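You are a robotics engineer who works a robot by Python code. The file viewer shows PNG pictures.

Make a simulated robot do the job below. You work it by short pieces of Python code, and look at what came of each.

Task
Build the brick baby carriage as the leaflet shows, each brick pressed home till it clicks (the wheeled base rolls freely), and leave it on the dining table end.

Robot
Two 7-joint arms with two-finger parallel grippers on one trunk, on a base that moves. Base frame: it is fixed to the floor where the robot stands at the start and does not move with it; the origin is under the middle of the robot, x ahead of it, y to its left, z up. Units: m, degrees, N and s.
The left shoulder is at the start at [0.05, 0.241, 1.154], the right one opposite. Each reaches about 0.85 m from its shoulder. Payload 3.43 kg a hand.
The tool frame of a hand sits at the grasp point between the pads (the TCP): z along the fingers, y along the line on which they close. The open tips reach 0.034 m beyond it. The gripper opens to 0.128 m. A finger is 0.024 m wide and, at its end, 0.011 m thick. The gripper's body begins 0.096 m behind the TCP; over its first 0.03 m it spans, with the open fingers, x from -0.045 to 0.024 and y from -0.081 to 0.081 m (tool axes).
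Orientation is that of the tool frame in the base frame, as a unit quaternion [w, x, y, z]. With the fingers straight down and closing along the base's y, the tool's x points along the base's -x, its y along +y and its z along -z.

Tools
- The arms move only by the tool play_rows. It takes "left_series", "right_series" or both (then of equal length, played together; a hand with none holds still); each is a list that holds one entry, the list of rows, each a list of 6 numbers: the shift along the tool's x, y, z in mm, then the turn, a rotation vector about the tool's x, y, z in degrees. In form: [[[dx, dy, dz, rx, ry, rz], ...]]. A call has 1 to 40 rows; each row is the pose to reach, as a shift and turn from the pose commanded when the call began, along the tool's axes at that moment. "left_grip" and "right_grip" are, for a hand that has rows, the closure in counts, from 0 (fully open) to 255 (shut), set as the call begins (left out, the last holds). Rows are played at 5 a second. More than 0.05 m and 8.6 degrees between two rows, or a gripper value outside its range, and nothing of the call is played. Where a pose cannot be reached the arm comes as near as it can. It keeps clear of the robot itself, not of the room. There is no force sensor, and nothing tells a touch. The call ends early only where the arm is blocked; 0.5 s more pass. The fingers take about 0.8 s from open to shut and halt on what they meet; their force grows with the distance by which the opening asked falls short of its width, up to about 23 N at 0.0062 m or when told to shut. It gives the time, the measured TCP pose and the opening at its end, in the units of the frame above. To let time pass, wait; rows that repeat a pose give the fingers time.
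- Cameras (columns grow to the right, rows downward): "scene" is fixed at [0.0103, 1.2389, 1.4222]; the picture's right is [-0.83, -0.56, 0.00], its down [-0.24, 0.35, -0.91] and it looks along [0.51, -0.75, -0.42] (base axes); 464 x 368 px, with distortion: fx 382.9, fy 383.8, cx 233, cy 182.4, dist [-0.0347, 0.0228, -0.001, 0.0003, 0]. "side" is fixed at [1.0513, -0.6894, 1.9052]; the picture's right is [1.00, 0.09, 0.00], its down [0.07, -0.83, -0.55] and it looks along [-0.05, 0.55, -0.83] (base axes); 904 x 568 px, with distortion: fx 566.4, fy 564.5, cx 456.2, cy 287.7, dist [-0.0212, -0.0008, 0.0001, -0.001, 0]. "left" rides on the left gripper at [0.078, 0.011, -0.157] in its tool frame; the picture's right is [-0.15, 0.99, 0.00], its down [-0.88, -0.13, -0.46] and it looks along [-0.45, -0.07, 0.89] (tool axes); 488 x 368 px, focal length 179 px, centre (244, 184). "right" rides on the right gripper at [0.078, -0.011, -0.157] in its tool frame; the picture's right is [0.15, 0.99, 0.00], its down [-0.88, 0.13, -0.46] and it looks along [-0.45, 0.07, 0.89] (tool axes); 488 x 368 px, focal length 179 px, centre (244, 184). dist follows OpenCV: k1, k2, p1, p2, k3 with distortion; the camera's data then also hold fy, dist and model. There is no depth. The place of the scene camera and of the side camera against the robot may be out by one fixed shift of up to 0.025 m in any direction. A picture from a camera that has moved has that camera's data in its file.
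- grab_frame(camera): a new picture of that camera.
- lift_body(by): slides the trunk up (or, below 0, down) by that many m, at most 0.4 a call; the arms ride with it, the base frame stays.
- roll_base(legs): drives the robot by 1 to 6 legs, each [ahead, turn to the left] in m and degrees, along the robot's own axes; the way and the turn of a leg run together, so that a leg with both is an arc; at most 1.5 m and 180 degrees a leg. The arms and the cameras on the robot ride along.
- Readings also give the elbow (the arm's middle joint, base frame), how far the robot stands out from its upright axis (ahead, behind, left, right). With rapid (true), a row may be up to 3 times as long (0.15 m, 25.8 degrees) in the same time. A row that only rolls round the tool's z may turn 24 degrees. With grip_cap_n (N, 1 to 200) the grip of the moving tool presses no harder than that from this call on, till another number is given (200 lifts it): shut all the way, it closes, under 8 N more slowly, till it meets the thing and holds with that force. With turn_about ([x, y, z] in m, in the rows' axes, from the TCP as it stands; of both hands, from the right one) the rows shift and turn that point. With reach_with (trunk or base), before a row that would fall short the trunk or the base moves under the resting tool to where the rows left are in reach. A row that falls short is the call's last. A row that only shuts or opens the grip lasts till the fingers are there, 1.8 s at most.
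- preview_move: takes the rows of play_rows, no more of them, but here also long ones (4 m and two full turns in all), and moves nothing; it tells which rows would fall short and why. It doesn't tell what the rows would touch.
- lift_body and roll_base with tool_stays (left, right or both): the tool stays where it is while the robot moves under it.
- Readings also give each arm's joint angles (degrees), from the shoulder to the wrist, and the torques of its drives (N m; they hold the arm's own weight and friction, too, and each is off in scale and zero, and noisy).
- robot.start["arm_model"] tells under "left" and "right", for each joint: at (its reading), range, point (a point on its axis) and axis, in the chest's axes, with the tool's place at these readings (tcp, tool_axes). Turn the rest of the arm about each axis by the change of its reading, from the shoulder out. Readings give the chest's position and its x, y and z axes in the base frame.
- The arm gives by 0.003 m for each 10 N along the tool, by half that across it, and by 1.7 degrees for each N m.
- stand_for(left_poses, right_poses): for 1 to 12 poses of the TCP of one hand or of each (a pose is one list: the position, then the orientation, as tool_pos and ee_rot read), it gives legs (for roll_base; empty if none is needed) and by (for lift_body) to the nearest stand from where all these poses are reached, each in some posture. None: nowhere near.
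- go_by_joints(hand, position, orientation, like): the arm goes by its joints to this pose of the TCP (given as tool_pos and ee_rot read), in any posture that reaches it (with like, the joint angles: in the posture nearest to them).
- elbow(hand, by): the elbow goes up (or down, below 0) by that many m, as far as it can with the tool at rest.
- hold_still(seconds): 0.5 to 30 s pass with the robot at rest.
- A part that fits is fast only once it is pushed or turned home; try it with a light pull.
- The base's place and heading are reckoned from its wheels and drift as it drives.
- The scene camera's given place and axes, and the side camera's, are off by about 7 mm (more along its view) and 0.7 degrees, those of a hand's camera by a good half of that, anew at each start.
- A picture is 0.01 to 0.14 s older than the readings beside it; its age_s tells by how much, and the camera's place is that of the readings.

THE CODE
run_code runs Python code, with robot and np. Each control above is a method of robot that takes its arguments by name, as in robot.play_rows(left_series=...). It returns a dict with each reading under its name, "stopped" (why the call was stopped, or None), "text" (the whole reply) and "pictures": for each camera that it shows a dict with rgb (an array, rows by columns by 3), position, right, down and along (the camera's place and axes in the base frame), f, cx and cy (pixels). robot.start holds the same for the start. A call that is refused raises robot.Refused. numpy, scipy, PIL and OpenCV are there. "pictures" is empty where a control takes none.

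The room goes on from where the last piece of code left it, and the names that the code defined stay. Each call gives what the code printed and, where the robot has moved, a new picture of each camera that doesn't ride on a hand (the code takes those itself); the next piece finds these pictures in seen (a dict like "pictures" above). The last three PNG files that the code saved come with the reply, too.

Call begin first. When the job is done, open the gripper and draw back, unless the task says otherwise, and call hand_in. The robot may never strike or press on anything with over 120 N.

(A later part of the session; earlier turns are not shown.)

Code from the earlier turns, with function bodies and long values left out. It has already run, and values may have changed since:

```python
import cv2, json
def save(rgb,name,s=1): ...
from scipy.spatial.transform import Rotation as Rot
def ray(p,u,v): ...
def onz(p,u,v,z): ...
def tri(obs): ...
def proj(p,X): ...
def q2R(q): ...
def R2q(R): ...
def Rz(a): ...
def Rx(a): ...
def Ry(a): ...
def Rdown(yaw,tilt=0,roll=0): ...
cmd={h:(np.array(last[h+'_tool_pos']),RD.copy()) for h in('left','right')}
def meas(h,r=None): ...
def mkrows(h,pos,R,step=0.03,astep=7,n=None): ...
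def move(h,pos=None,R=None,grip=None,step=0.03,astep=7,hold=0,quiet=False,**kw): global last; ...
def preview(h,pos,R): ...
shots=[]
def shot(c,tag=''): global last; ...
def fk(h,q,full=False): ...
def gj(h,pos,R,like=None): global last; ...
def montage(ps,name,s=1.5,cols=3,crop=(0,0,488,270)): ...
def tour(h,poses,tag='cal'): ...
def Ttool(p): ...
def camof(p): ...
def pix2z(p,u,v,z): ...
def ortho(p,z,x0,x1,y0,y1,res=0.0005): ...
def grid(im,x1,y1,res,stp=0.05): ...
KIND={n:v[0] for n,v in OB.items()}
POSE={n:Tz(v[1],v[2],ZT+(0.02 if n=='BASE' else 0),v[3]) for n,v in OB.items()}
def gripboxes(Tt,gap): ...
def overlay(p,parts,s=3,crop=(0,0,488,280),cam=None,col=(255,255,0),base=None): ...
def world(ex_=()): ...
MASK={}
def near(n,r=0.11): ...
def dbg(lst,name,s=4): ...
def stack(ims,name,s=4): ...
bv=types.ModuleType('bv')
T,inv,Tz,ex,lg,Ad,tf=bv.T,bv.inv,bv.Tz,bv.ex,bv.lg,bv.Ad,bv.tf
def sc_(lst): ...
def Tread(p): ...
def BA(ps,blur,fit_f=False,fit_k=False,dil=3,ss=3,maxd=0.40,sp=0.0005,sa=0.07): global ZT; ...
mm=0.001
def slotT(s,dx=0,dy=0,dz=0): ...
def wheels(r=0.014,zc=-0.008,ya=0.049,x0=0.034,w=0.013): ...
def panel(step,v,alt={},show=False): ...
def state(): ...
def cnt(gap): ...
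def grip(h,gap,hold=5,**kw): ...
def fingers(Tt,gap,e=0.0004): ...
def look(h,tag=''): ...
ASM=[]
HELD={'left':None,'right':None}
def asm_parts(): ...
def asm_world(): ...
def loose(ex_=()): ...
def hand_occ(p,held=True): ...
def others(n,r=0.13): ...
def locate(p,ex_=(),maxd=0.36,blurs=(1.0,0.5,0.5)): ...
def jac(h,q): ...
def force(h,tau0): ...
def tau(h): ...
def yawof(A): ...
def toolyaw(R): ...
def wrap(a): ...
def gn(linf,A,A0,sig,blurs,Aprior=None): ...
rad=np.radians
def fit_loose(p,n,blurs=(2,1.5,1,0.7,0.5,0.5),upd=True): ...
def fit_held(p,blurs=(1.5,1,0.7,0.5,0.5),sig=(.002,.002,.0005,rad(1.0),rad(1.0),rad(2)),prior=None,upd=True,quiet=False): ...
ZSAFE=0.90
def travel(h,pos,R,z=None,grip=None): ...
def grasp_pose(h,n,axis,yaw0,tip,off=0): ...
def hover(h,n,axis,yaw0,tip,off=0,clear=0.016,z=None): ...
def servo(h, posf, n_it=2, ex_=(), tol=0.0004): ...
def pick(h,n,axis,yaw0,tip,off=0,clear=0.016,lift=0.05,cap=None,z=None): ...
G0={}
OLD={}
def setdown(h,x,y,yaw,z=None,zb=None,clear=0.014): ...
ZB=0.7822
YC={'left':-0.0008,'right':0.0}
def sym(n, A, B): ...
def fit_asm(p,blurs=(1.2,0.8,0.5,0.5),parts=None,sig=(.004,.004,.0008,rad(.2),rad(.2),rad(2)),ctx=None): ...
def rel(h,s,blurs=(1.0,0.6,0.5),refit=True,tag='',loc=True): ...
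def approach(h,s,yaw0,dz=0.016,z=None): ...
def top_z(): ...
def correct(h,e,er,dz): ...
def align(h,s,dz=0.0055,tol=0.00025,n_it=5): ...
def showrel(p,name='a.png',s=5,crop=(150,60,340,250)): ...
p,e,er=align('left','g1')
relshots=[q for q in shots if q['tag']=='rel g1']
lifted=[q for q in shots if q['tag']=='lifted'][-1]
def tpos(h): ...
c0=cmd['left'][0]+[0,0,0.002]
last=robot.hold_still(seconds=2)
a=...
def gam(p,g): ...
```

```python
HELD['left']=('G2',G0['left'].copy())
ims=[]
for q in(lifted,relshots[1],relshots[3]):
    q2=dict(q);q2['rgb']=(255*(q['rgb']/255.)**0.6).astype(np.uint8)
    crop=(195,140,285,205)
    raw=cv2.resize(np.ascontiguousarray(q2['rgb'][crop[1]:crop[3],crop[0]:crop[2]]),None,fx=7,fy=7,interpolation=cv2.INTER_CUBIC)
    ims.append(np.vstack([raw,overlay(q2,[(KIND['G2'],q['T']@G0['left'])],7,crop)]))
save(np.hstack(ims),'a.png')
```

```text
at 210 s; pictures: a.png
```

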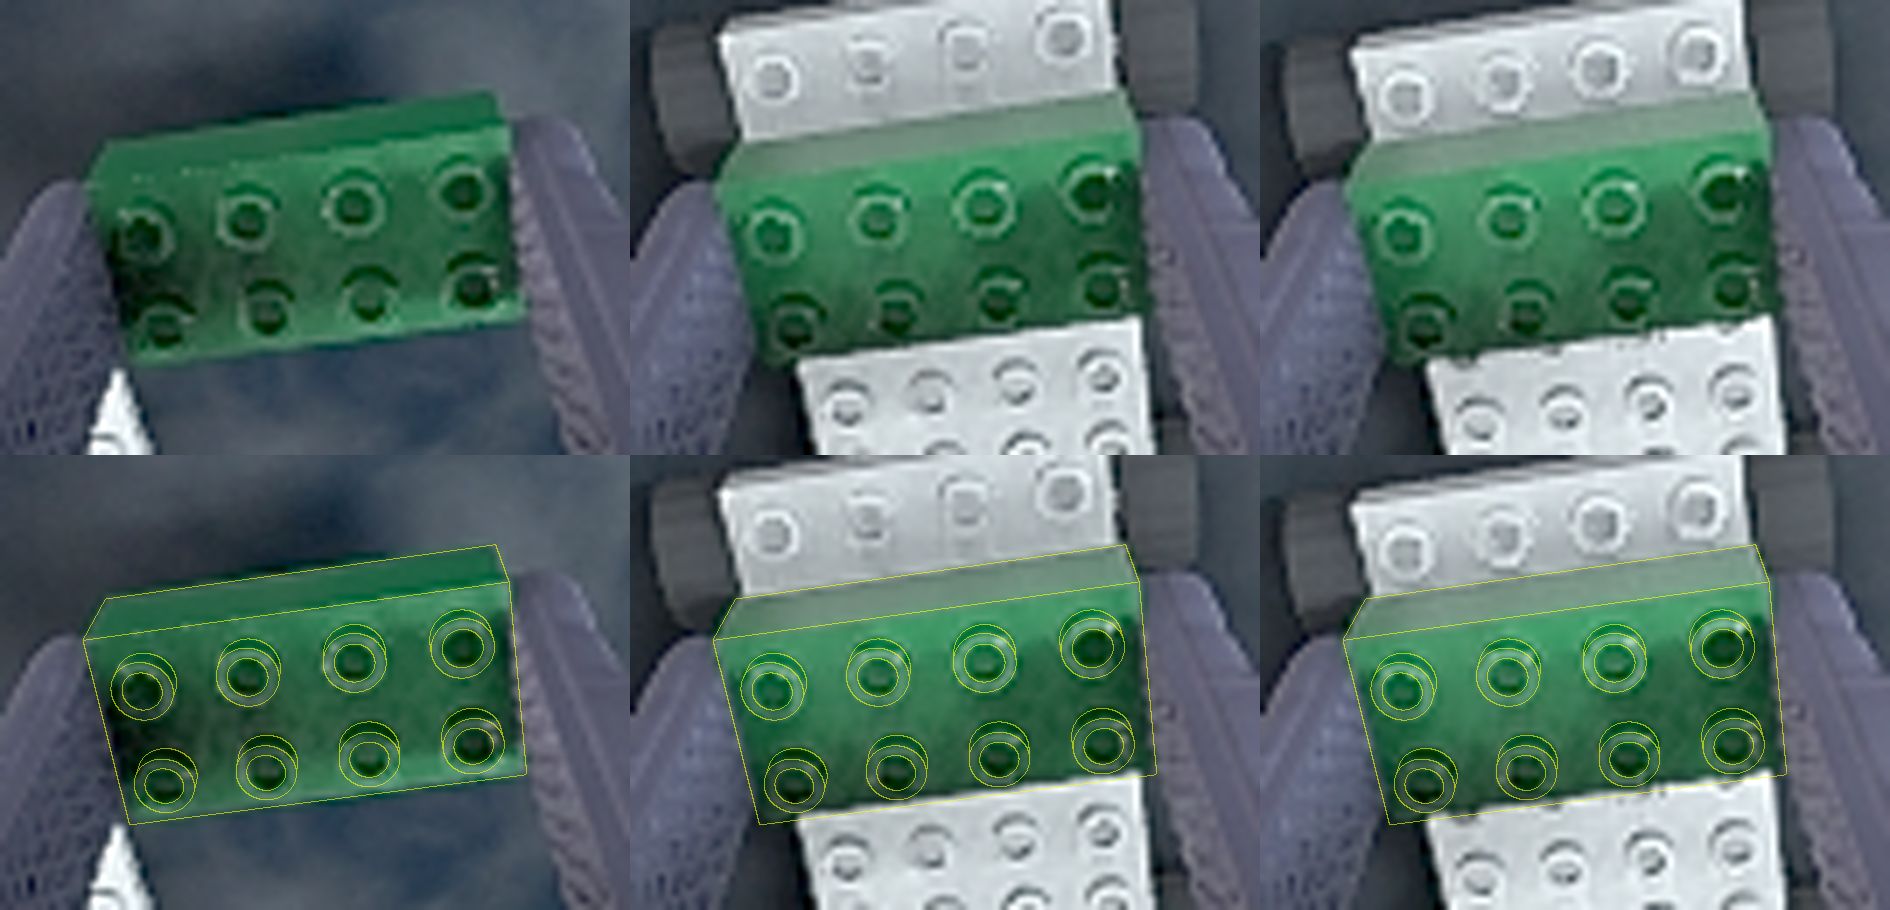

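```python
def align(h,s,dzs=(12,10,8,6.5,5.2),yawfix=True):
    B=[]
    p,e,er=rel(h,s,(2,1.5,1,0.6,0.5),refit=False,tag='a')
    if yawfix and abs(er[2])>0.25:
        R=Rz(-er[2])@cmd[h][1];move(h,cmd[h][0]+(cmd[h][1]-R)@HELD[h][1][:3,3],R,quiet=True,hold=1)
    tgt=cmd[h][0]-e;B.append(tgt)
    for dz in dzs:
        w=np.arange(1,len(B)+1.);tgt=np.average(B,0,w)
        move(h,tgt+[0,0,dz*mm],quiet=True,hold=2,step=0.004)
        p,e,er=rel(h,s,refit=False,tag='a%4.1f'%dz);B.append(cmd[h][0]-e)
    w=np.arange(1,len(B)+1.);TG[h]=np.average(B,0,w);TAU[h]=tau(h)
    return p,e,er
TG={};TAU={}
def down(h,s,dzs,refit=False):
    for dz in dzs:
        r=move(h,TG[h]+[0,0,dz*mm],quiet=True,hold=2,step=0.002)
        F=force(h,TAU[h]);p,e,er=rel(h,s,refit=refit,tag='d%5.1f F %s'%(dz,F.round(0)))
        if r['stopped']: break
    return p,e,er
HELD['left']=('G2',T(np.round(G0['left'][:3,:3]),[0.0,-0.0008,0.039]));G0['left']=HELD['left'][1].copy()
align('left','g1',(9,7,5.2))
p,e,er=down('left','g1',(3.5,2,0.5,-1,-3));showrel(p)
```

```text
a err [-1.01  1.31 10.2 ] rot [-0.04  0.1   0.02] | base moved [-0.1  0.2 -0. ] dz 0.1 [-0.1  0.1] r2 0.91 
a 9.0 err [-0.71  0.44  7.99] rot [-0.    0.1   0.03] | base moved [ 0.2 -0.4  0. ] dz -0.2 [-0. -0.] r2 0.90 
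a 7.0 err [-0.71  0.31  8.33] rot [0.03 0.16 0.06] | base moved [ 0.1 -0.  -0. ] dz -0.3 [-0.  0.] r2 0.90 
a 5.2 err [-0.24 -0.58  6.  ] rot [-0.01  0.11  0.04] | base moved [-0.1 -0.   0. ] dz -0.3 [-0. -0.] r2 0.90 
d  3.5 F [0. 0. 0.] err [ 0.41 -1.36  4.37] rot [-0.07  0.12  0.07] | base moved [ 0.   0.1 -0. ] dz -0.3 [-0.1 -0. ] r2 0.91 
d  2.0 F [-2.  2.  6.] err [ 0.89 -1.36  4.33] rot [0.   0.13 0.06] | base moved [0. 0. 0.] dz -0.4 [-0.1 -0. ] r2 0.91 
d  0.5 F [-3.  1.  7.] err [ 1.26 -1.42  4.21] rot [-0.04  0.17  0.04] | base moved [-0.1  0.1  0. ] dz -0.2 [-0.1  0. ] r2 0.91 
left at [0.5679 0.0855 0.835 ] err [ 1.  -1.6  4.6] [-0.08 -0.08 -0.14] gap 0.0626 stop None
d -1.0 F [-2.  1. 10.] err [ 1.26 -1.43  4.2 ] rot [-0.08  0.17  0.05] | base moved [ 0.  -0.8 -0. ] dz -0.2 [-0.1  0.1] r2 0.91 
left at [0.5679 0.0858 0.8349] err [ 1.  -1.3  6.5] [-0.08 -0.08 -0.14] gap 0.0626 stop None
d -3.0 F [-2.  0. 14.] err [ 1.27 -1.44  4.21] rot [-0.09  0.09  0.06] | base moved [-0.   0.2 -0. ] dz -0.1 [-0.1  0. ] r2 0.91
at 216 s; pictures: scene, side, a.png
```

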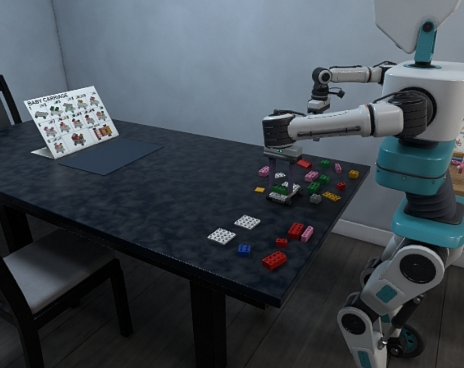

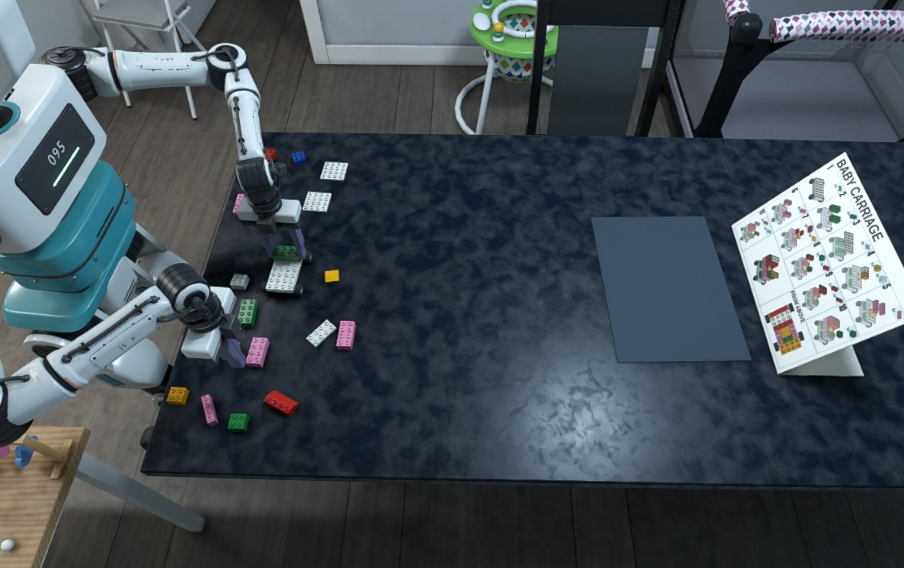

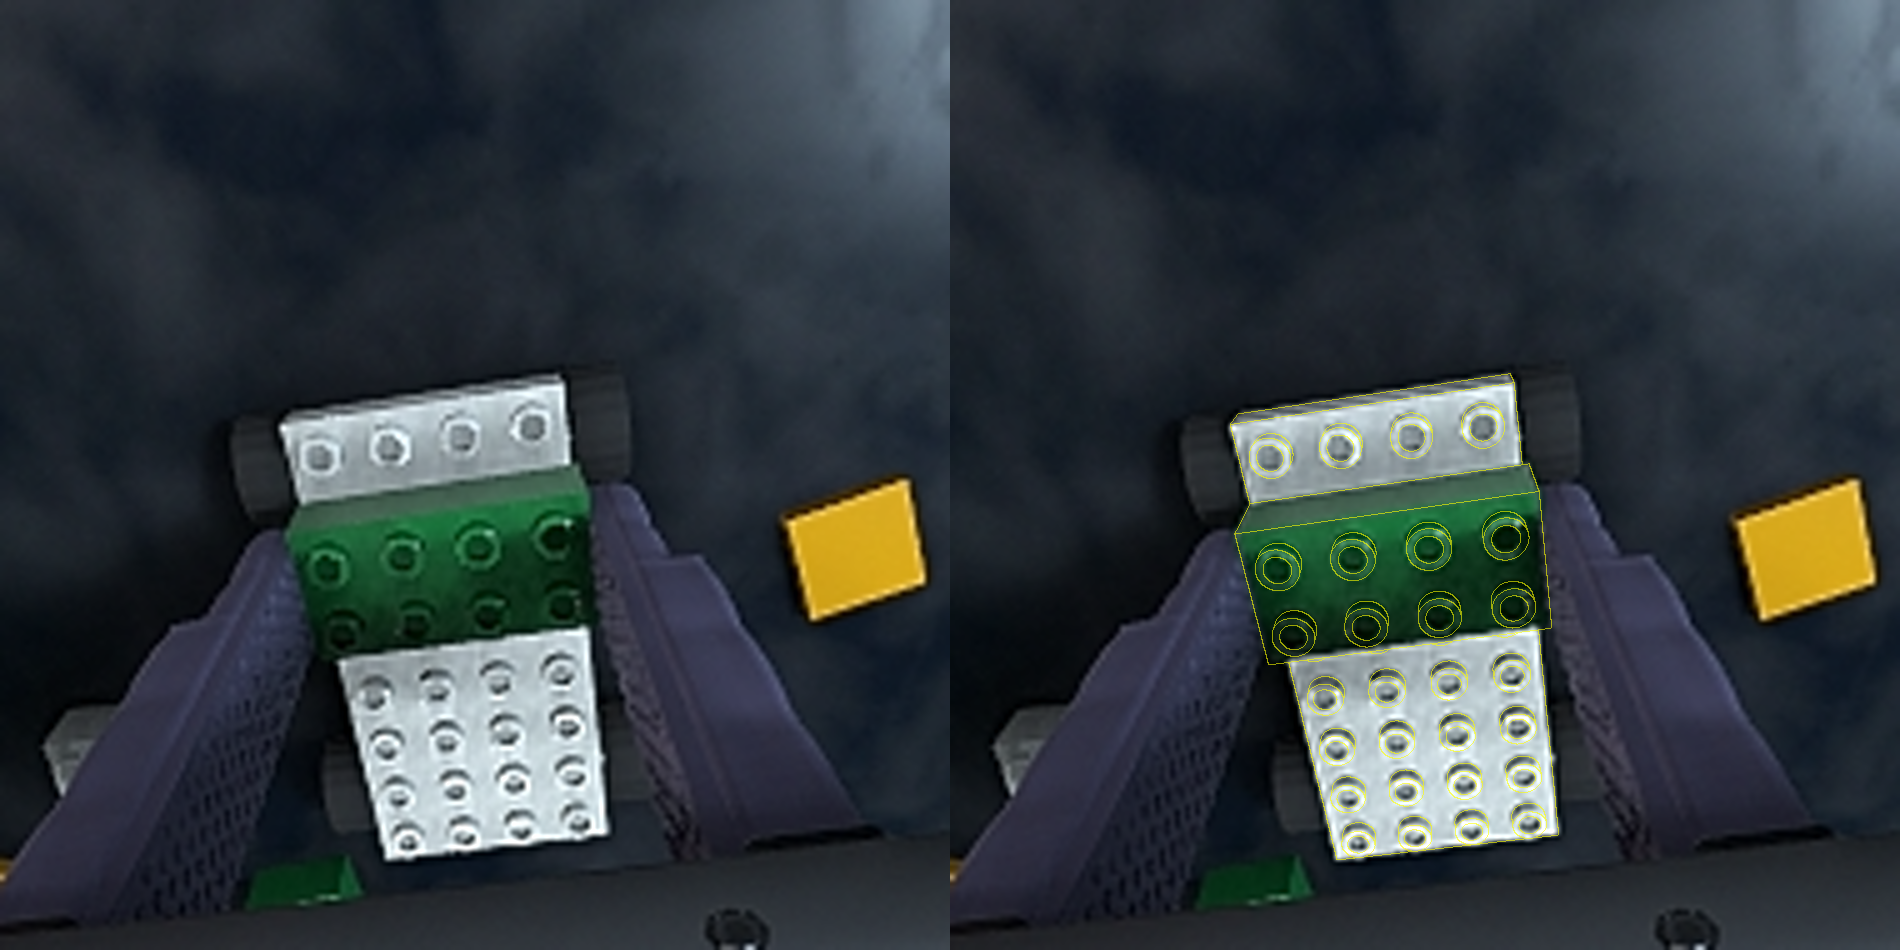

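```python
def land(h,s,tol=0.00045,n_it=8,up=7.0,dn=3.0,gain=0.7):
    for it in range(n_it):
        move(h,TG[h]+[0,0,up*mm],quiet=True,hold=1,step=0.004);TAU[h]=tau(h)
        move(h,TG[h]+[0,0,dn*mm],quiet=True,hold=2,step=0.002)
        p,e,er=rel(h,s,refit=False,tag='land F %s'%force(h,TAU[h]).round(0))
        if np.linalg.norm(e[:2])<tol or e[2]<0.003: break
        TG[h]=TG[h]-np.r_[e[:2],0]*(gain if np.linalg.norm(e[:2])>0.001 else 0.4)
    return p,e,er
TG['left']=TG['left']+[-0.0004,0.0008,0]
p,e,er=land('left','g1')
```

```text
land F [1. 0. 3.] err [0.73 0.18 4.76] rot [-0.12  0.01  0.06] | base moved [ 0.1  1.1 -0.1] dz -1.3 [-0.1 -0.1] r2 0.74 
land F [-0.  1.  2.] err [-0.07 -0.19  4.02] rot [0.07 0.05 0.04] | base moved [-0.   0.3  0.1] dz -0.4 [ 0.  -0.1] r2 0.91
at 220 s; pictures: scene, side
```

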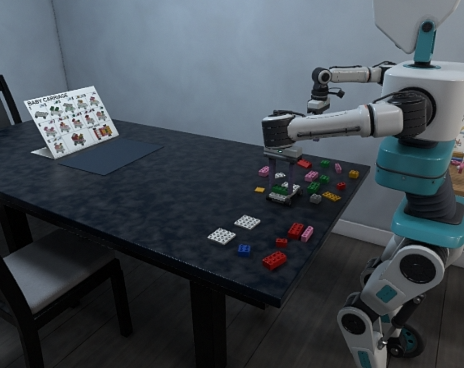

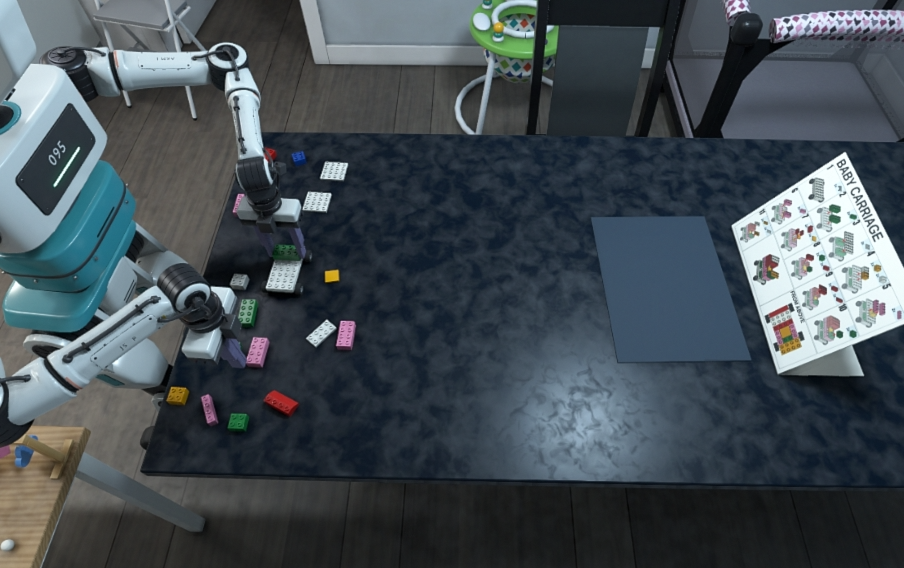

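```python
p,e,er=down('left','g1',(1.5,0,-1.5,-3,-5));showrel(p)
```

```text
d  1.5 F [-1.  1.  5.] err [-0.05 -0.24  3.54] rot [-0.02  0.06  0.02] | base moved [-0.  -0.4 -0. ] dz -0.3 [-0.  -0.1] r2 0.91 
d  0.0 F [-1.  0.  7.] err [-0.05 -0.22  3.48] rot [0.01 0.06 0.03] | base moved [-0.  -0.7 -0. ] dz -0.4 [-0.  0.] r2 0.91 
left at [0.5668 0.0861 0.835 ] err [ 0.6 -1.7  5.1] [-0.24  0.08 -0.14] gap 0.0626 stop None
d -1.5 F [-3.  1. 11.] err [-0.04 -0.21  3.32] rot [-0.05  0.15  0.02] | base moved [-0.  -0.7 -0. ] dz -0.6 [0.  0.1] r2 0.91 
left at [0.5667 0.0856 0.8349] err [ 0.5 -2.2  6.5] [-0.16 -0.16 -0.14] gap 0.0626 stop None
d -3.0 F [-1.  1. 13.] err [-0.03 -0.22  3.19] rot [-0.11  0.02  0.02] | base moved [ 0.1 -0.5  0. ] dz -0.4 [-0.  0.] r2 0.91 
left at [0.5674 0.0864 0.8348] err [ 1.2 -1.4  8.4] [-0.24  0.08 -0.22] gap 0.0626 stop None
d -5.0 F [-3.  1. 16.] err [-0.03 -0.21  3.1 ] rot [-0.14  0.06  0.02] | base moved [-0.1 -0.1 -0. ] dz -0.2 [-0. -0.] r2 0.90
at 224 s; pictures: scene, side, a.png
```

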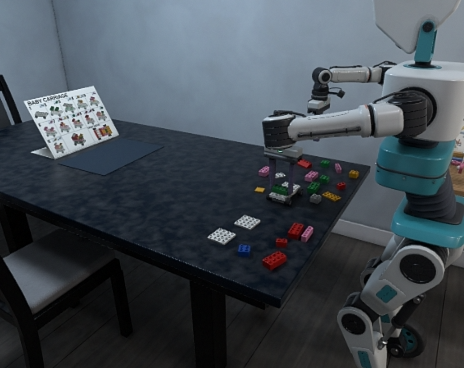

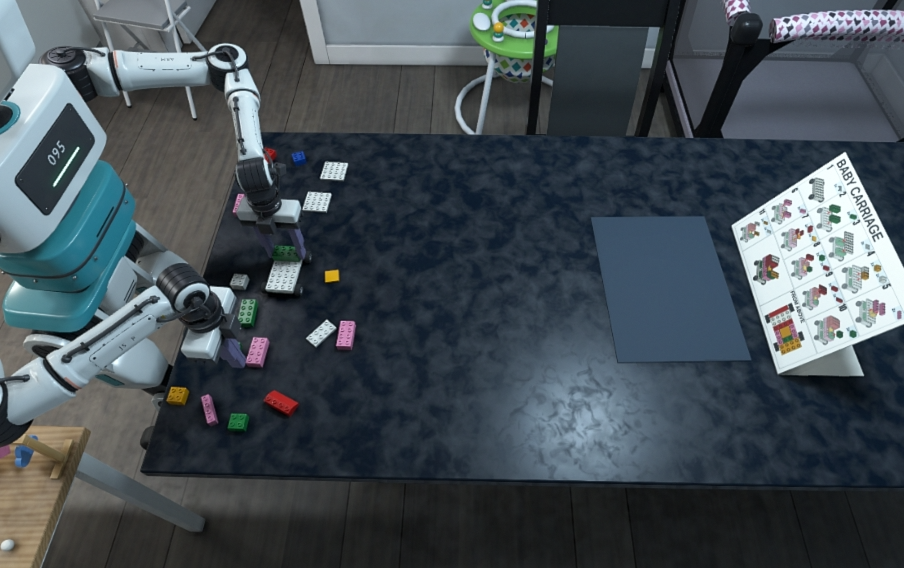

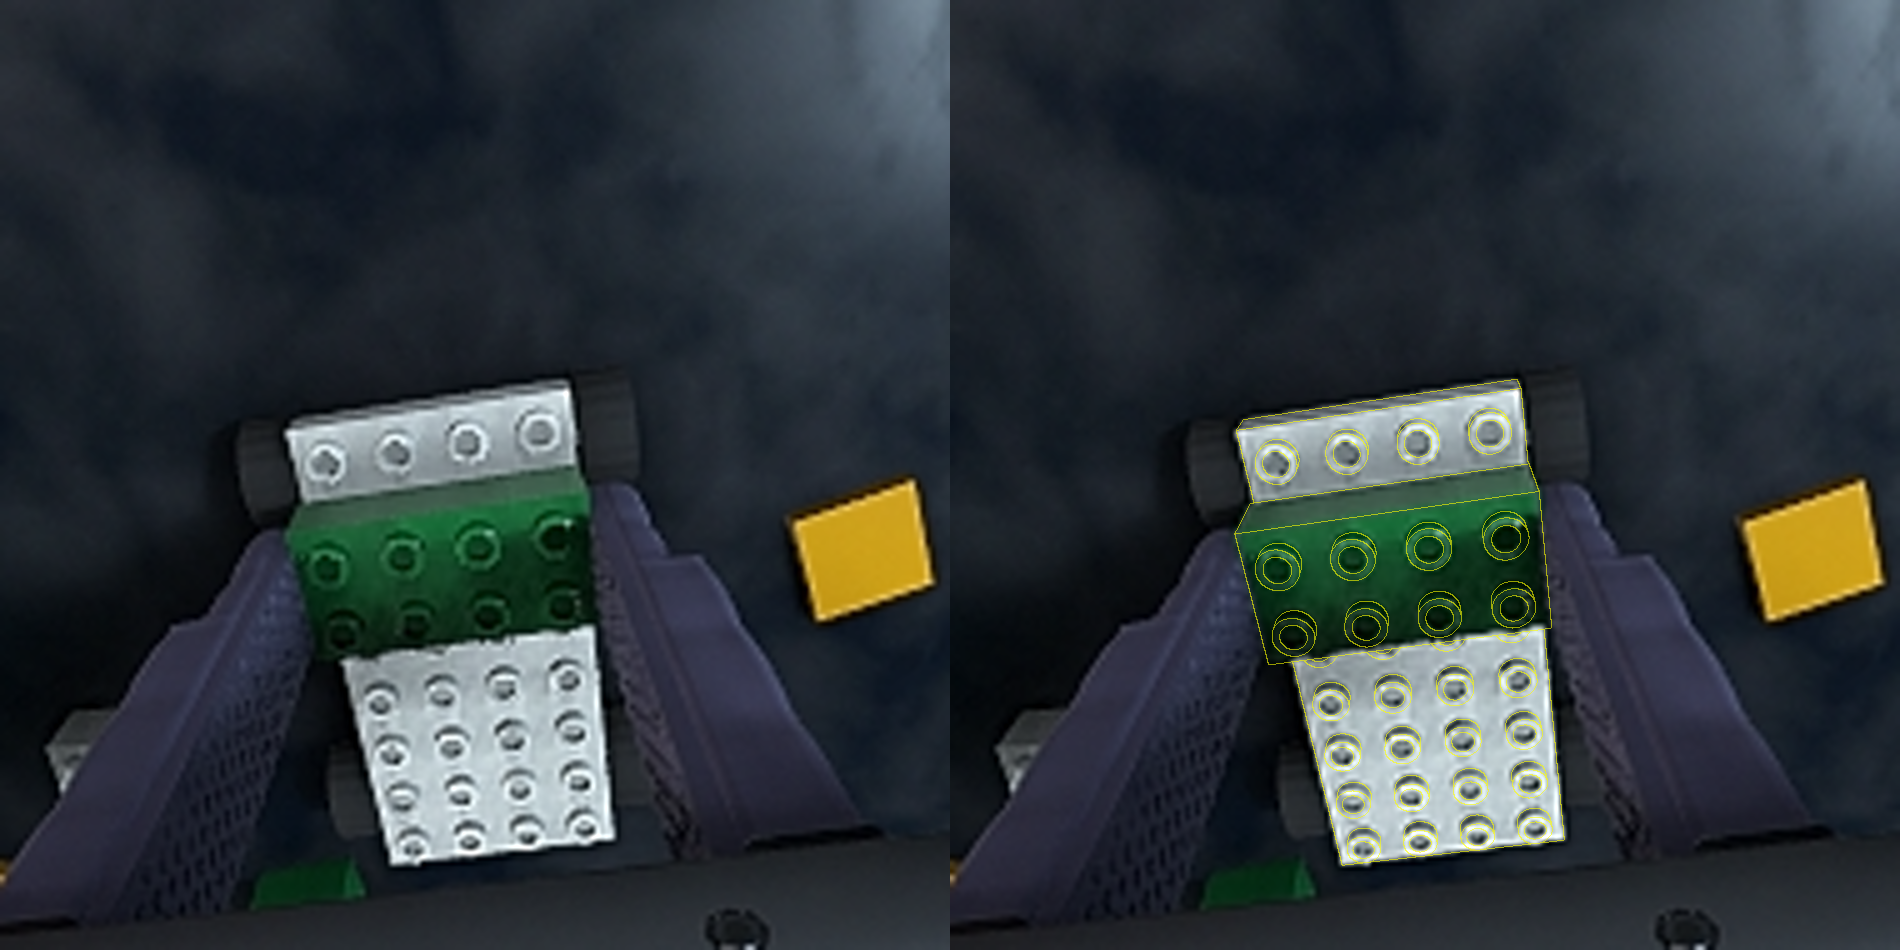

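```python
p,e,er=down('left','g1',(-7,-9,-11));showrel(p)
```

```text
left at [0.5674 0.0865 0.8346] err [ 1.2 -1.3 10.2] [-0.24  0.08 -0.22] gap 0.0626 stop None
d -7.0 F [-4.  1. 19.] err [ 0.01 -0.2   2.92] rot [-0.2   0.12 -0.  ] | base moved [-0.1  0.1  0. ] dz -0.2 [0.  0.1] r2 0.90 
left at [0.5668 0.087  0.8319] err [ 0.6 -0.8  9.5] [-0.24  0.08 -0.22] gap 0.0626 stop None
d -9.0 F [-4.  1. 20.] err [-0.02 -0.18  0.14] rot [-0.23  0.04  0.01] | base moved [-0.   0.1 -0.1] dz -0.2 [-0.   0.1] r2 0.90 
left at [0.5668 0.0873 0.8319] err [ 0.6 -0.5 11.5] [-0.24  0.08 -0.22] gap 0.0626 stop None
d-11.0 F [-5.  1. 22.] err [-0.01 -0.18  0.14] rot [-0.23  0.05  0.01] | base moved [-0.   0.3 -0. ] dz 0.0 [0. 0.] r2 0.90
at 226 s; pictures: scene, side, a.png
```

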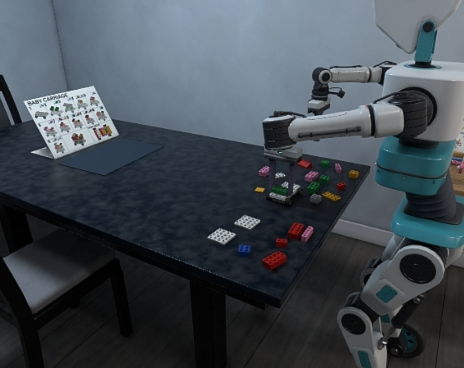

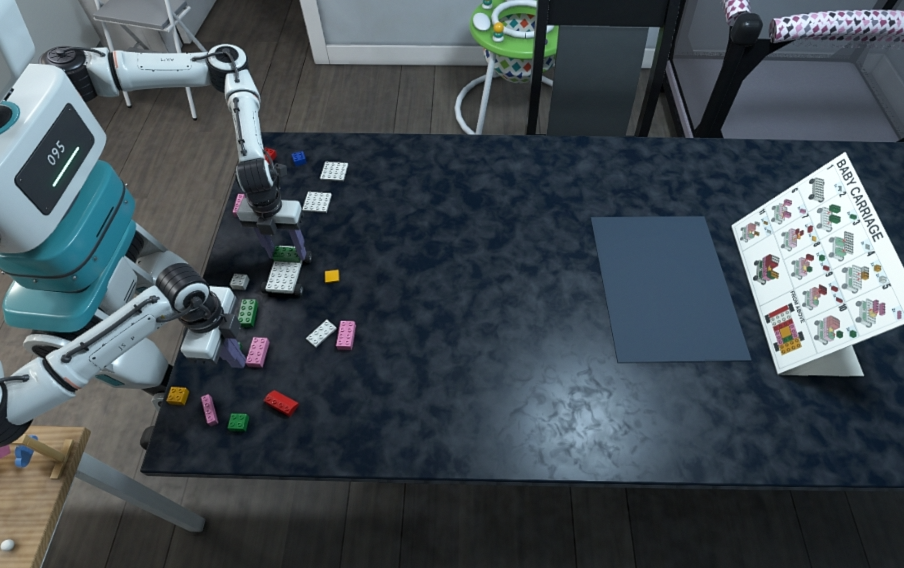

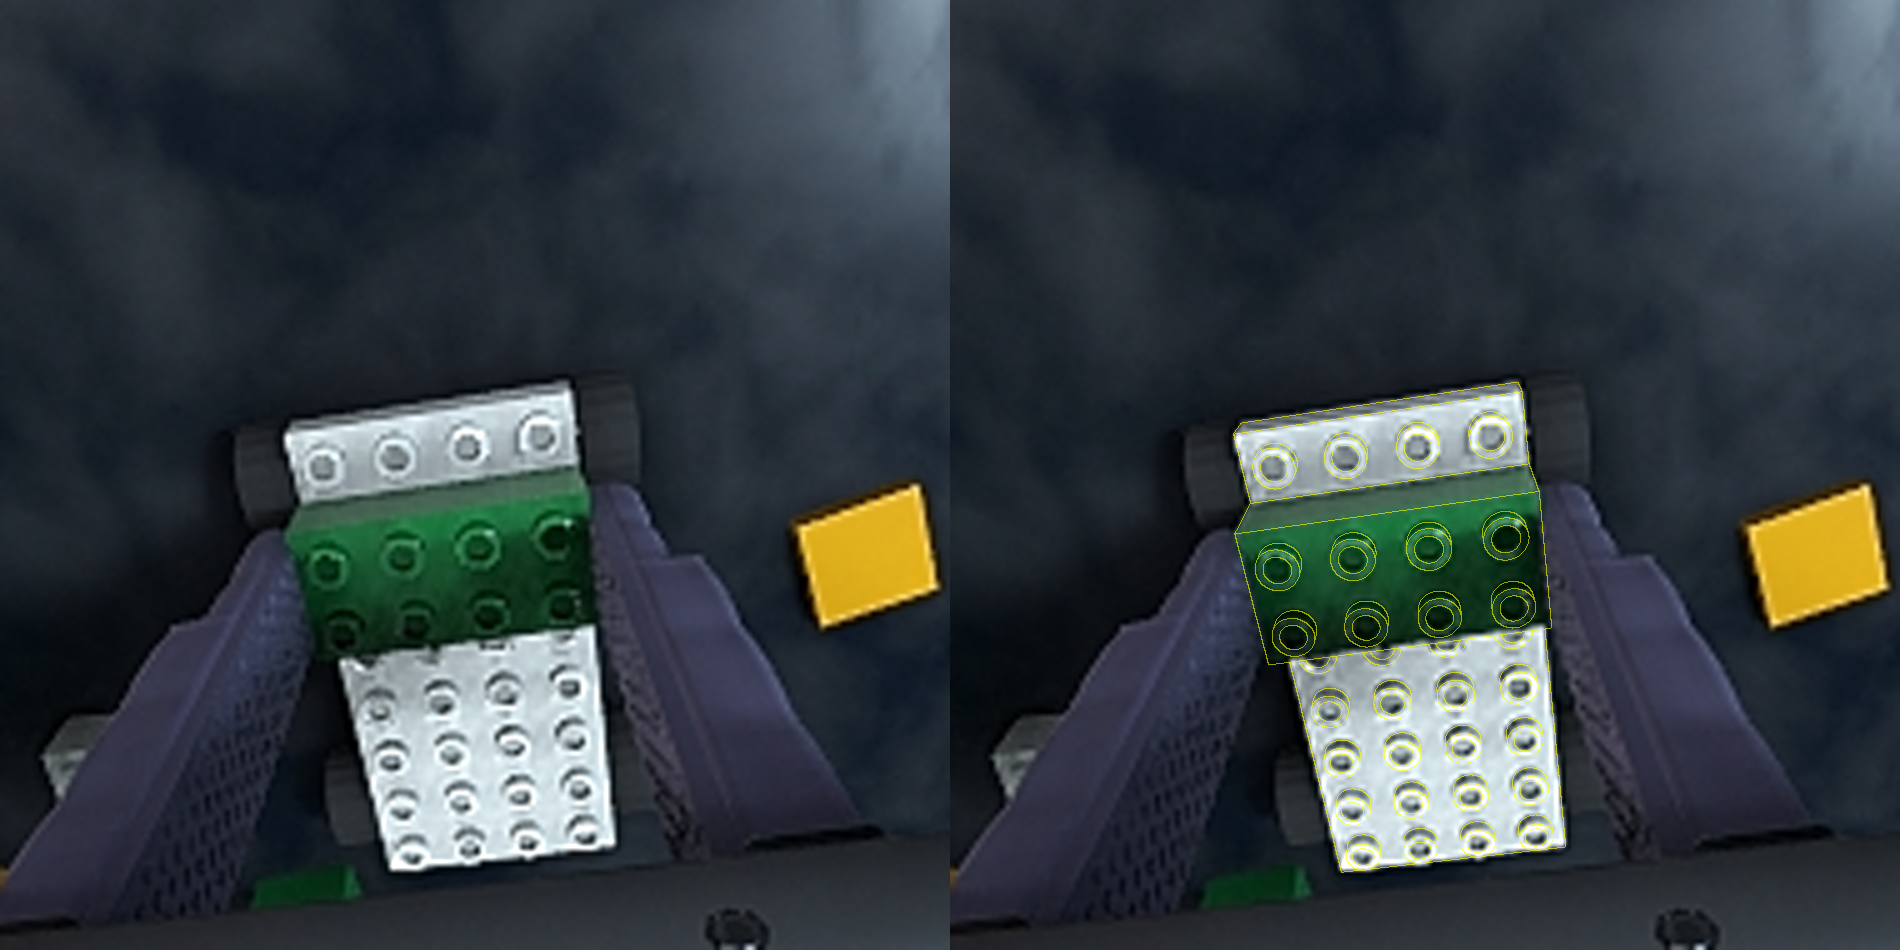

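```python
def release(h,s,clear=0.010,up=0.035):
    n=HELD[h][0]
    move(h,grip=cnt(last[h+'_finger_gap']+clear),hold=7,quiet=True)
    HELD[h]=None
    if s not in ASM: ASM.append(s)
    USED[s]=n
    move(h,cmd[h][0]+[0,0,up],step=0.008,hold=1,quiet=True)
    p=look(h,'after '+s);locate(p);La=fit_asm(p,(2,1.2,0.8,0.5,0.5))
    print(' released; base moved',La['moved'].round(1),'r2 %.2f'%La['r2'],'at',POSE['BASE'][:2,3].round(4),'yaw %.1f'%yawof(POSE['BASE']));state()
    return p
USED={}
move('left',TG['left']+[0,0,-0.004],quiet=True,step=0.003)
p,e,er=down('left','g1',(0,3,-0.5))
p=release('left','g1');showrel(p)
```

```text
d  0.0 F [-0. -0.  0.] err [0.   0.69 0.97] rot [-0.23 -0.21  0.01] | base moved [ 0.   1.1 -0. ] dz -1.1 [-0.2 -0.1] r2 0.70 
d  3.0 F [ 0. -1. -0.] err [-0.01 -0.14  0.31] rot [-0.13  0.09 -0.  ] | base moved [1.  0.1 0.1] dz 1.7 [-0.3 -0.1] r2 0.89 
d -0.5 F [1. 1. 3.] err [-0.04 -0.18  0.13] rot [-0.18  0.04  0.01] | base moved [-0.2  0.4 -0. ] dz -0.4 [-0.2  0.1] r2 0.90 
 released; base moved [-0.2 -0.  -0. ] r2 0.89 at [0.5674 0.0555] yaw -179.9
at 234 s; pictures: scene, side, a.png
```

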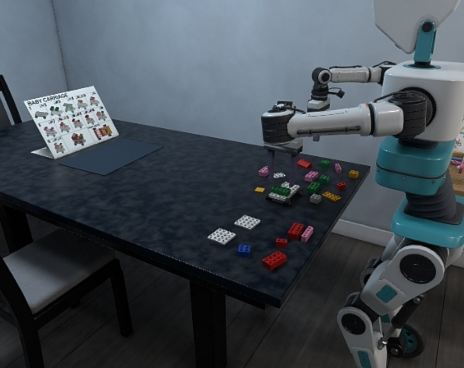

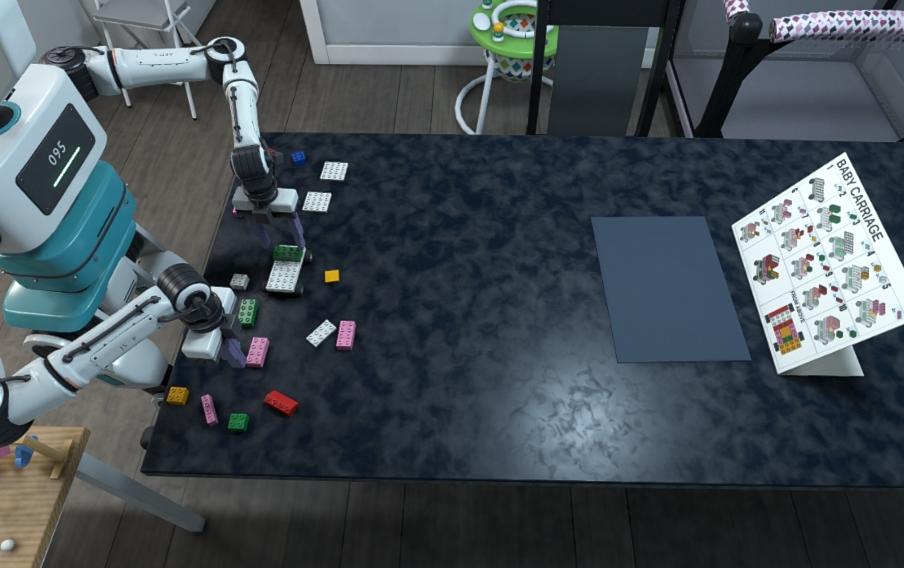

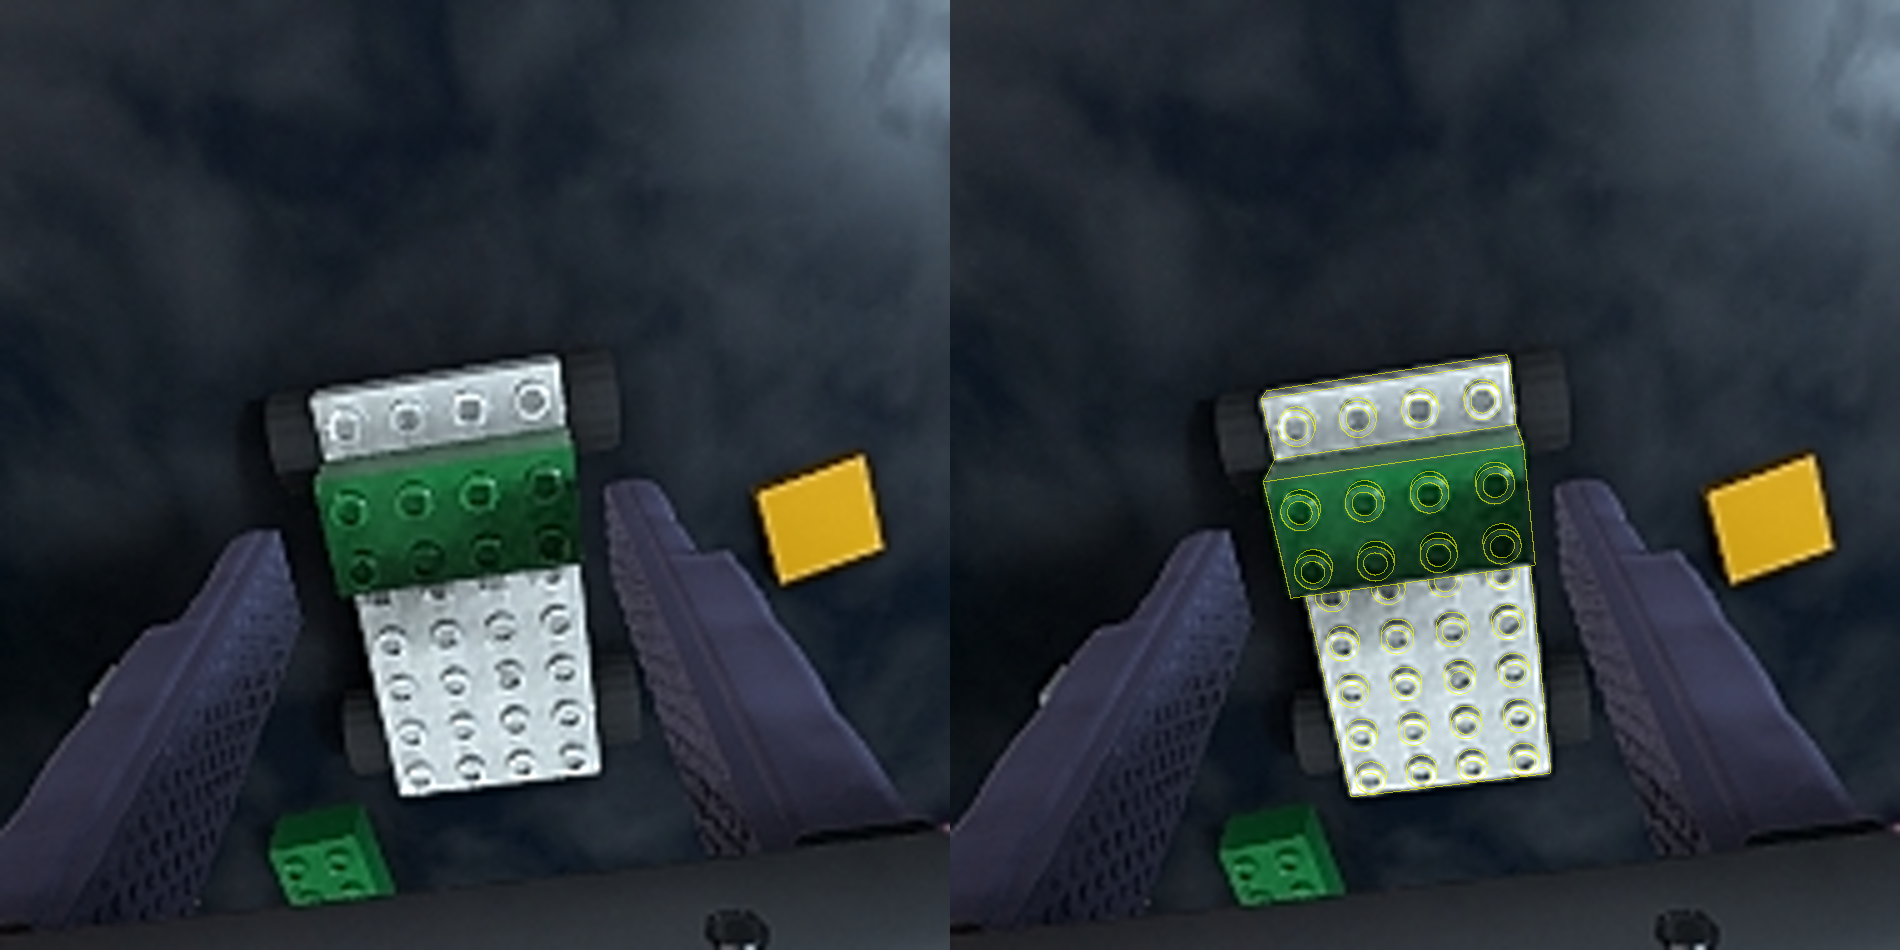

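```python
def clearance(n,pos,R,gap):
    pts=np.array([[x,s*(gap/2+y),0] for s in(1,-1) for x in np.linspace(-.012,.012,9) for y in np.linspace(0,.013,5)])@R.T+pos
    out=[]
    obs=[(m,bv.dims(KIND[m])[:2],POSE[m]) for m in loose((n,))]+[('BASE',(0.047,0.081 if 'g22b' in ASM else 0.064),POSE['BASE'])]
    for m,(a,b),A in obs:
        if m==n: continue
        q=np.abs(tf(inv(A),pts)[:,:2])-[a,b];d=np.linalg.norm(np.maximum(q,0),axis=1)+np.minimum(q.max(1),0);out.append((d.min(),m))
    return min(out)
_fit_asm=fit_asm
def fit_asm(p,blurs=(1.2,0.8,0.5,0.5),**kw):
    B=POSE['BASE'].copy();Tt=p['T'].copy()
    L=_fit_asm(p,blurs,**kw);k=0
    while (np.abs(L['step'][:3]).max()>0.00012 or L['r2']<0.75) and k<3:
        L=_fit_asm(p,(1.5,1.0,0.7,0.5,0.5) if (L['r2']<0.75 and k==0) else (0.6,0.5,0.5),**kw);k+=1
    B2=POSE['BASE'];L['moved']=np.r_[(B2[:2,3]-B[:2,3])*1000,wrap(yawof(B2)-yawof(B))]
    L['dz']=Tt[2,3]-p['T'][2,3]
    return L
def pick(h,n,axis,yaw0,tip,off=0,clear=0.016,lift=0.05,z=None):
    k=KIND[n];w=(k[2] if axis=='y' else k[1])*0.016;top=bv.dims(k)[2]+0.004
    z=z or max(ZSAFE,top_z()+0.07)
    p,L=hover(h,n,axis,yaw0,tip,off,clear,z)
    if L is None or L['r2']<0.55 or np.abs(L['step'][:2]).max()>0.0005: raise RuntimeError('brick not found')
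    def gp(t):
        pos,R=grasp_pose(h,n,axis,yaw0,t,off);return pos-R[:,1]*YC[h],R
    c=clearance(n,*gp(tip),w+clear);print(' finger clearance %.1f mm to %s'%(c[0]*1000,c[1]))
    if c[0]<0.003: raise RuntimeError('no room')
    B=[cmd[h][0]-p['T'][:3,3]]
    for t in(top+0.004,tip+0.004,tip+0.0015):
        pos,R=gp(t);move(h,pos+np.mean(B,0),R,hold=2,quiet=True,step=0.008)
        p=look(h);locate(p,(n,));B.append(cmd[h][0]-p['T'][:3,3])
        if t>top:
            Lf=fit_loose(p,n,(1.2,0.7,0.5,0.5),upd=False);B=B[1:]
    pos,R=gp(tip);move(h,pos+np.mean(B[-2:],0),R,hold=2,quiet=True)
    for it in range(3):
        p=look(h);locate(p,(n,));e=pos-p['T'][:3,3]
        if abs(e[2])<0.0005 or it==2: break
        move(h,cmd[h][0]+[0,0,e[2]],hold=2,quiet=True)
    print(' at grasp, off by',(e*1000).round(1))
    r=move(h,grip=255,hold=7,quiet=True);gap=r[h+'_finger_gap']
    p=look(h,'grasped');locate(p,(n,))
    G_=inv(p['T'])@POSE[n];G_=T(np.round(G_[:3,:3]),[G_[0,3],YC[h],G_[2,3]])
    print(' gap %.1f'%(gap*1000),'expected in tool',(G_[:3,3]*1000).round(1))
    if abs(gap-w)>0.005: raise RuntimeError('gap')
    HELD[h]=(n,G_);OLD[n]=POSE.pop(n)
    p1=p
    move(h,cmd[h][0]+[0,0,lift],step=0.015,hold=1,quiet=True)
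    p=look(h,'lifted');locate(p)
    L=fit_held(p,sig=(.001,.001,.0003,rad(.3),rad(.3),rad(.3)));G0[h]=HELD[h][1].copy()
    return p,L
def press(h,s,fmax=36,start=1.0,stp=2.0,zmin=-20,seat=0.0009):
    dz=start;hist=[]
    while dz>=zmin:
        r=move(h,TG[h]+[0,0,dz*mm],quiet=True,hold=2,step=0.002)
        F=force(h,TAU[h]);p,e,er=rel(h,s,refit=False,tag='d%5.1f F %s'%(dz,F.round(0)));hist.append(e[2])
        if e[2]<seat and dz<0:
            r=move(h,TG[h]+[0,0,(dz-2)*mm],quiet=True,hold=2,step=0.002)
            p,e,er=rel(h,s,refit=False,tag='d%5.1f F %s'%(dz-2,force(h,TAU[h]).round(0)));return p,e,True
        if r['stopped'] or F[2]>fmax or np.linalg.norm(e[:2])>0.0012: break
        dz-=stp
    return p,e,False
def unload(h,s,pull=3.0):
    move(h,TG[h]+[0,0,-0.001],quiet=True,step=0.003,hold=1)
    if pull:
        move(h,TG[h]+[0,0,pull*mm],quiet=True,hold=2,step=0.002);p,e,er=rel(h,s,refit=False,tag='pull')
        move(h,TG[h]+[0,0,-0.0005],quiet=True,hold=2,step=0.002)
        return e
_move=move
def move(h,pos=None,R=None,grip=None,step=0.03,astep=7,hold=0,quiet=False,**kw):
    global last
    if pos is None: pos=cmd[h][0]
    if R is None: R=cmd[h][1]
    pos=np.array(pos,float);rows=mkrows(h,pos,R,step,astep)
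    if len(rows)+hold>40:
        p0,R0_=cmd[h];Rm=R0_@Rot.from_rotvec(Rot.from_matrix(R0_.T@R).as_rotvec()/2).as_matrix()
        r=move(h,(p0+pos)/2,Rm,grip,step,astep,0,True,**kw)
        return r if r['stopped'] else move(h,pos,R,grip,step,astep,hold,quiet,**kw)
    rows+=[rows[-1]]*hold;a={h+'_series':[[[float(x) for x in r] for r in rows]]}
    if grip is not None: a[h+'_grip']=int(grip)
    r=robot.play_rows(**a,**kw);last=r;cmd[h]=(pos,R.copy());pm,Rm=meas(h)
    e=(pm-pos)*1000;ea=Rot.from_matrix(Rm@R.T).as_rotvec(degrees=True)
    bad=r['stopped'] or 'out of reach' in r['text']
    if not quiet or bad or np.linalg.norm(e[:2])>5: print(h,'at',pm,'err',e.round(1),ea.round(2),'gap',r[h+'_finger_gap'],'stop',r['stopped'])
    if bad: print(r['text']);raise RuntimeError('move fell short or was stopped')
    return r
def park(h): travel(h,[0.56,0.36,0.96] if h=='left' else [0.56,-0.28,0.96],Rdown(-45 if h=='left' else 45),z=0.96)
park('left')
p,L=pick('right','G1','y',0,0.006)
stack([L['dbg']],'b.png',5)
approach('right','g2',90);align('right','g2',(10,8,6));p,e,er=land('right','g2');showrel(p)
```

```text
fit G1 shift [-0.1  0.1] dyaw -0.1 r2 0.75 n 1442
 finger clearance 12.1 mm to BASE
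 fit G1 shift [-0.  0.] dyaw 0.1 r2 0.72 n 1652
 at grasp, off by [-0.   0.4  0.1]
 gap 62.7 expected in tool [ 0.2  0.  40.4]
 held G1 in tool [-0.5  1.3 40.9] change [ 0.68  1.28 -0.5 ] [ 0.18 -0.04 -0.32] r2 0.60 n 1818 sd [0.13 0.11 0.24] [0.26 0.23 0.14]
a err [ 1.1   0.18 17.25] rot [ 0.51 -0.06 -0.02] | base moved [0.1 0.4 0. ] dz -0.2 [ 0. -0.] r2 0.74 
a10.0 err [-0.18 -1.05 10.97] rot [ 0.17  0.07 -0.04] | base moved [ 0.4  0.2 -0. ] dz -0.1 [0. 0.] r2 0.75 
a 8.0 err [-0.81 -0.08  8.11] rot [ 0.22 -0.04 -0.07] | base moved [-0.4  0.3  0.1] dz -0.7 [ 0.1 -0. ] r2 0.77 
a 6.0 err [-0.15  0.15  5.66] rot [ 0.34  0.06 -0.03] | base moved [ 0.   0.  -0.1] dz -0.6 [0.1 0. ] r2 0.78 
land F [-0. -2.  5.] err [0.72 0.68 3.99] rot [0.36 0.07 0.  ] | base moved [-0.   0.2 -0. ] dz -0.6 [ 0.1 -0. ] r2 0.78 
land F [-0.  1.  4.] err [-0.35  0.5   3.34] rot [ 0.34  0.04 -0.14] | base moved [ 0.4 -1.   0.2] dz -0.3 [ 0.1 -0.1] r2 0.79 
land F [-0. -0.  3.] err [-0.36  0.47  3.39] rot [ 0.4  -0.1  -0.16] | base moved [-0.3  0.1  0. ] dz -0.3 [ 0.1 -0. ] r2 0.79 
land F [-2. -1.  4.] err [-0.35  0.48  3.33] rot [ 0.35  0.01 -0.16] | base moved [ 0.7 -0.4  0. ] dz -0.5 [ 0.1 -0.1] r2 0.79 
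land F [-0. -2.  5.] err [-0.51  1.51  4.11] rot [ 0.34 -0.04 -0.11] | base moved [ 0.1 -0.3 -0.1] dz -0.6 [ 0.1 -0. ] r2 0.81 
land F [ 0. -0.  3.] err [-0.36  0.51  3.35] rot [ 0.32 -0.06 -0.16] | base moved [ 0.3 -1.1  0.1] dz -0.4 [ 0.1 -0.1] r2 0.79 
land F [ 2. -1.  3.] err [-0.37  0.52  3.47] rot [ 0.29 -0.07 -0.25] | base moved [ 0.  -0.5  0.1] dz -0.4 [ 0.1 -0. ] r2 0.78 
land F [ 0. -0.  4.] err [0.39 0.11 4.08] rot [ 0.27 -0.02 -0.32] | base moved [0.2 0.9 0. ] dz -0.8 [ 0.1 -0.1] r2 0.77
at 271 s; pictures: scene, side, b.png, a.png
```

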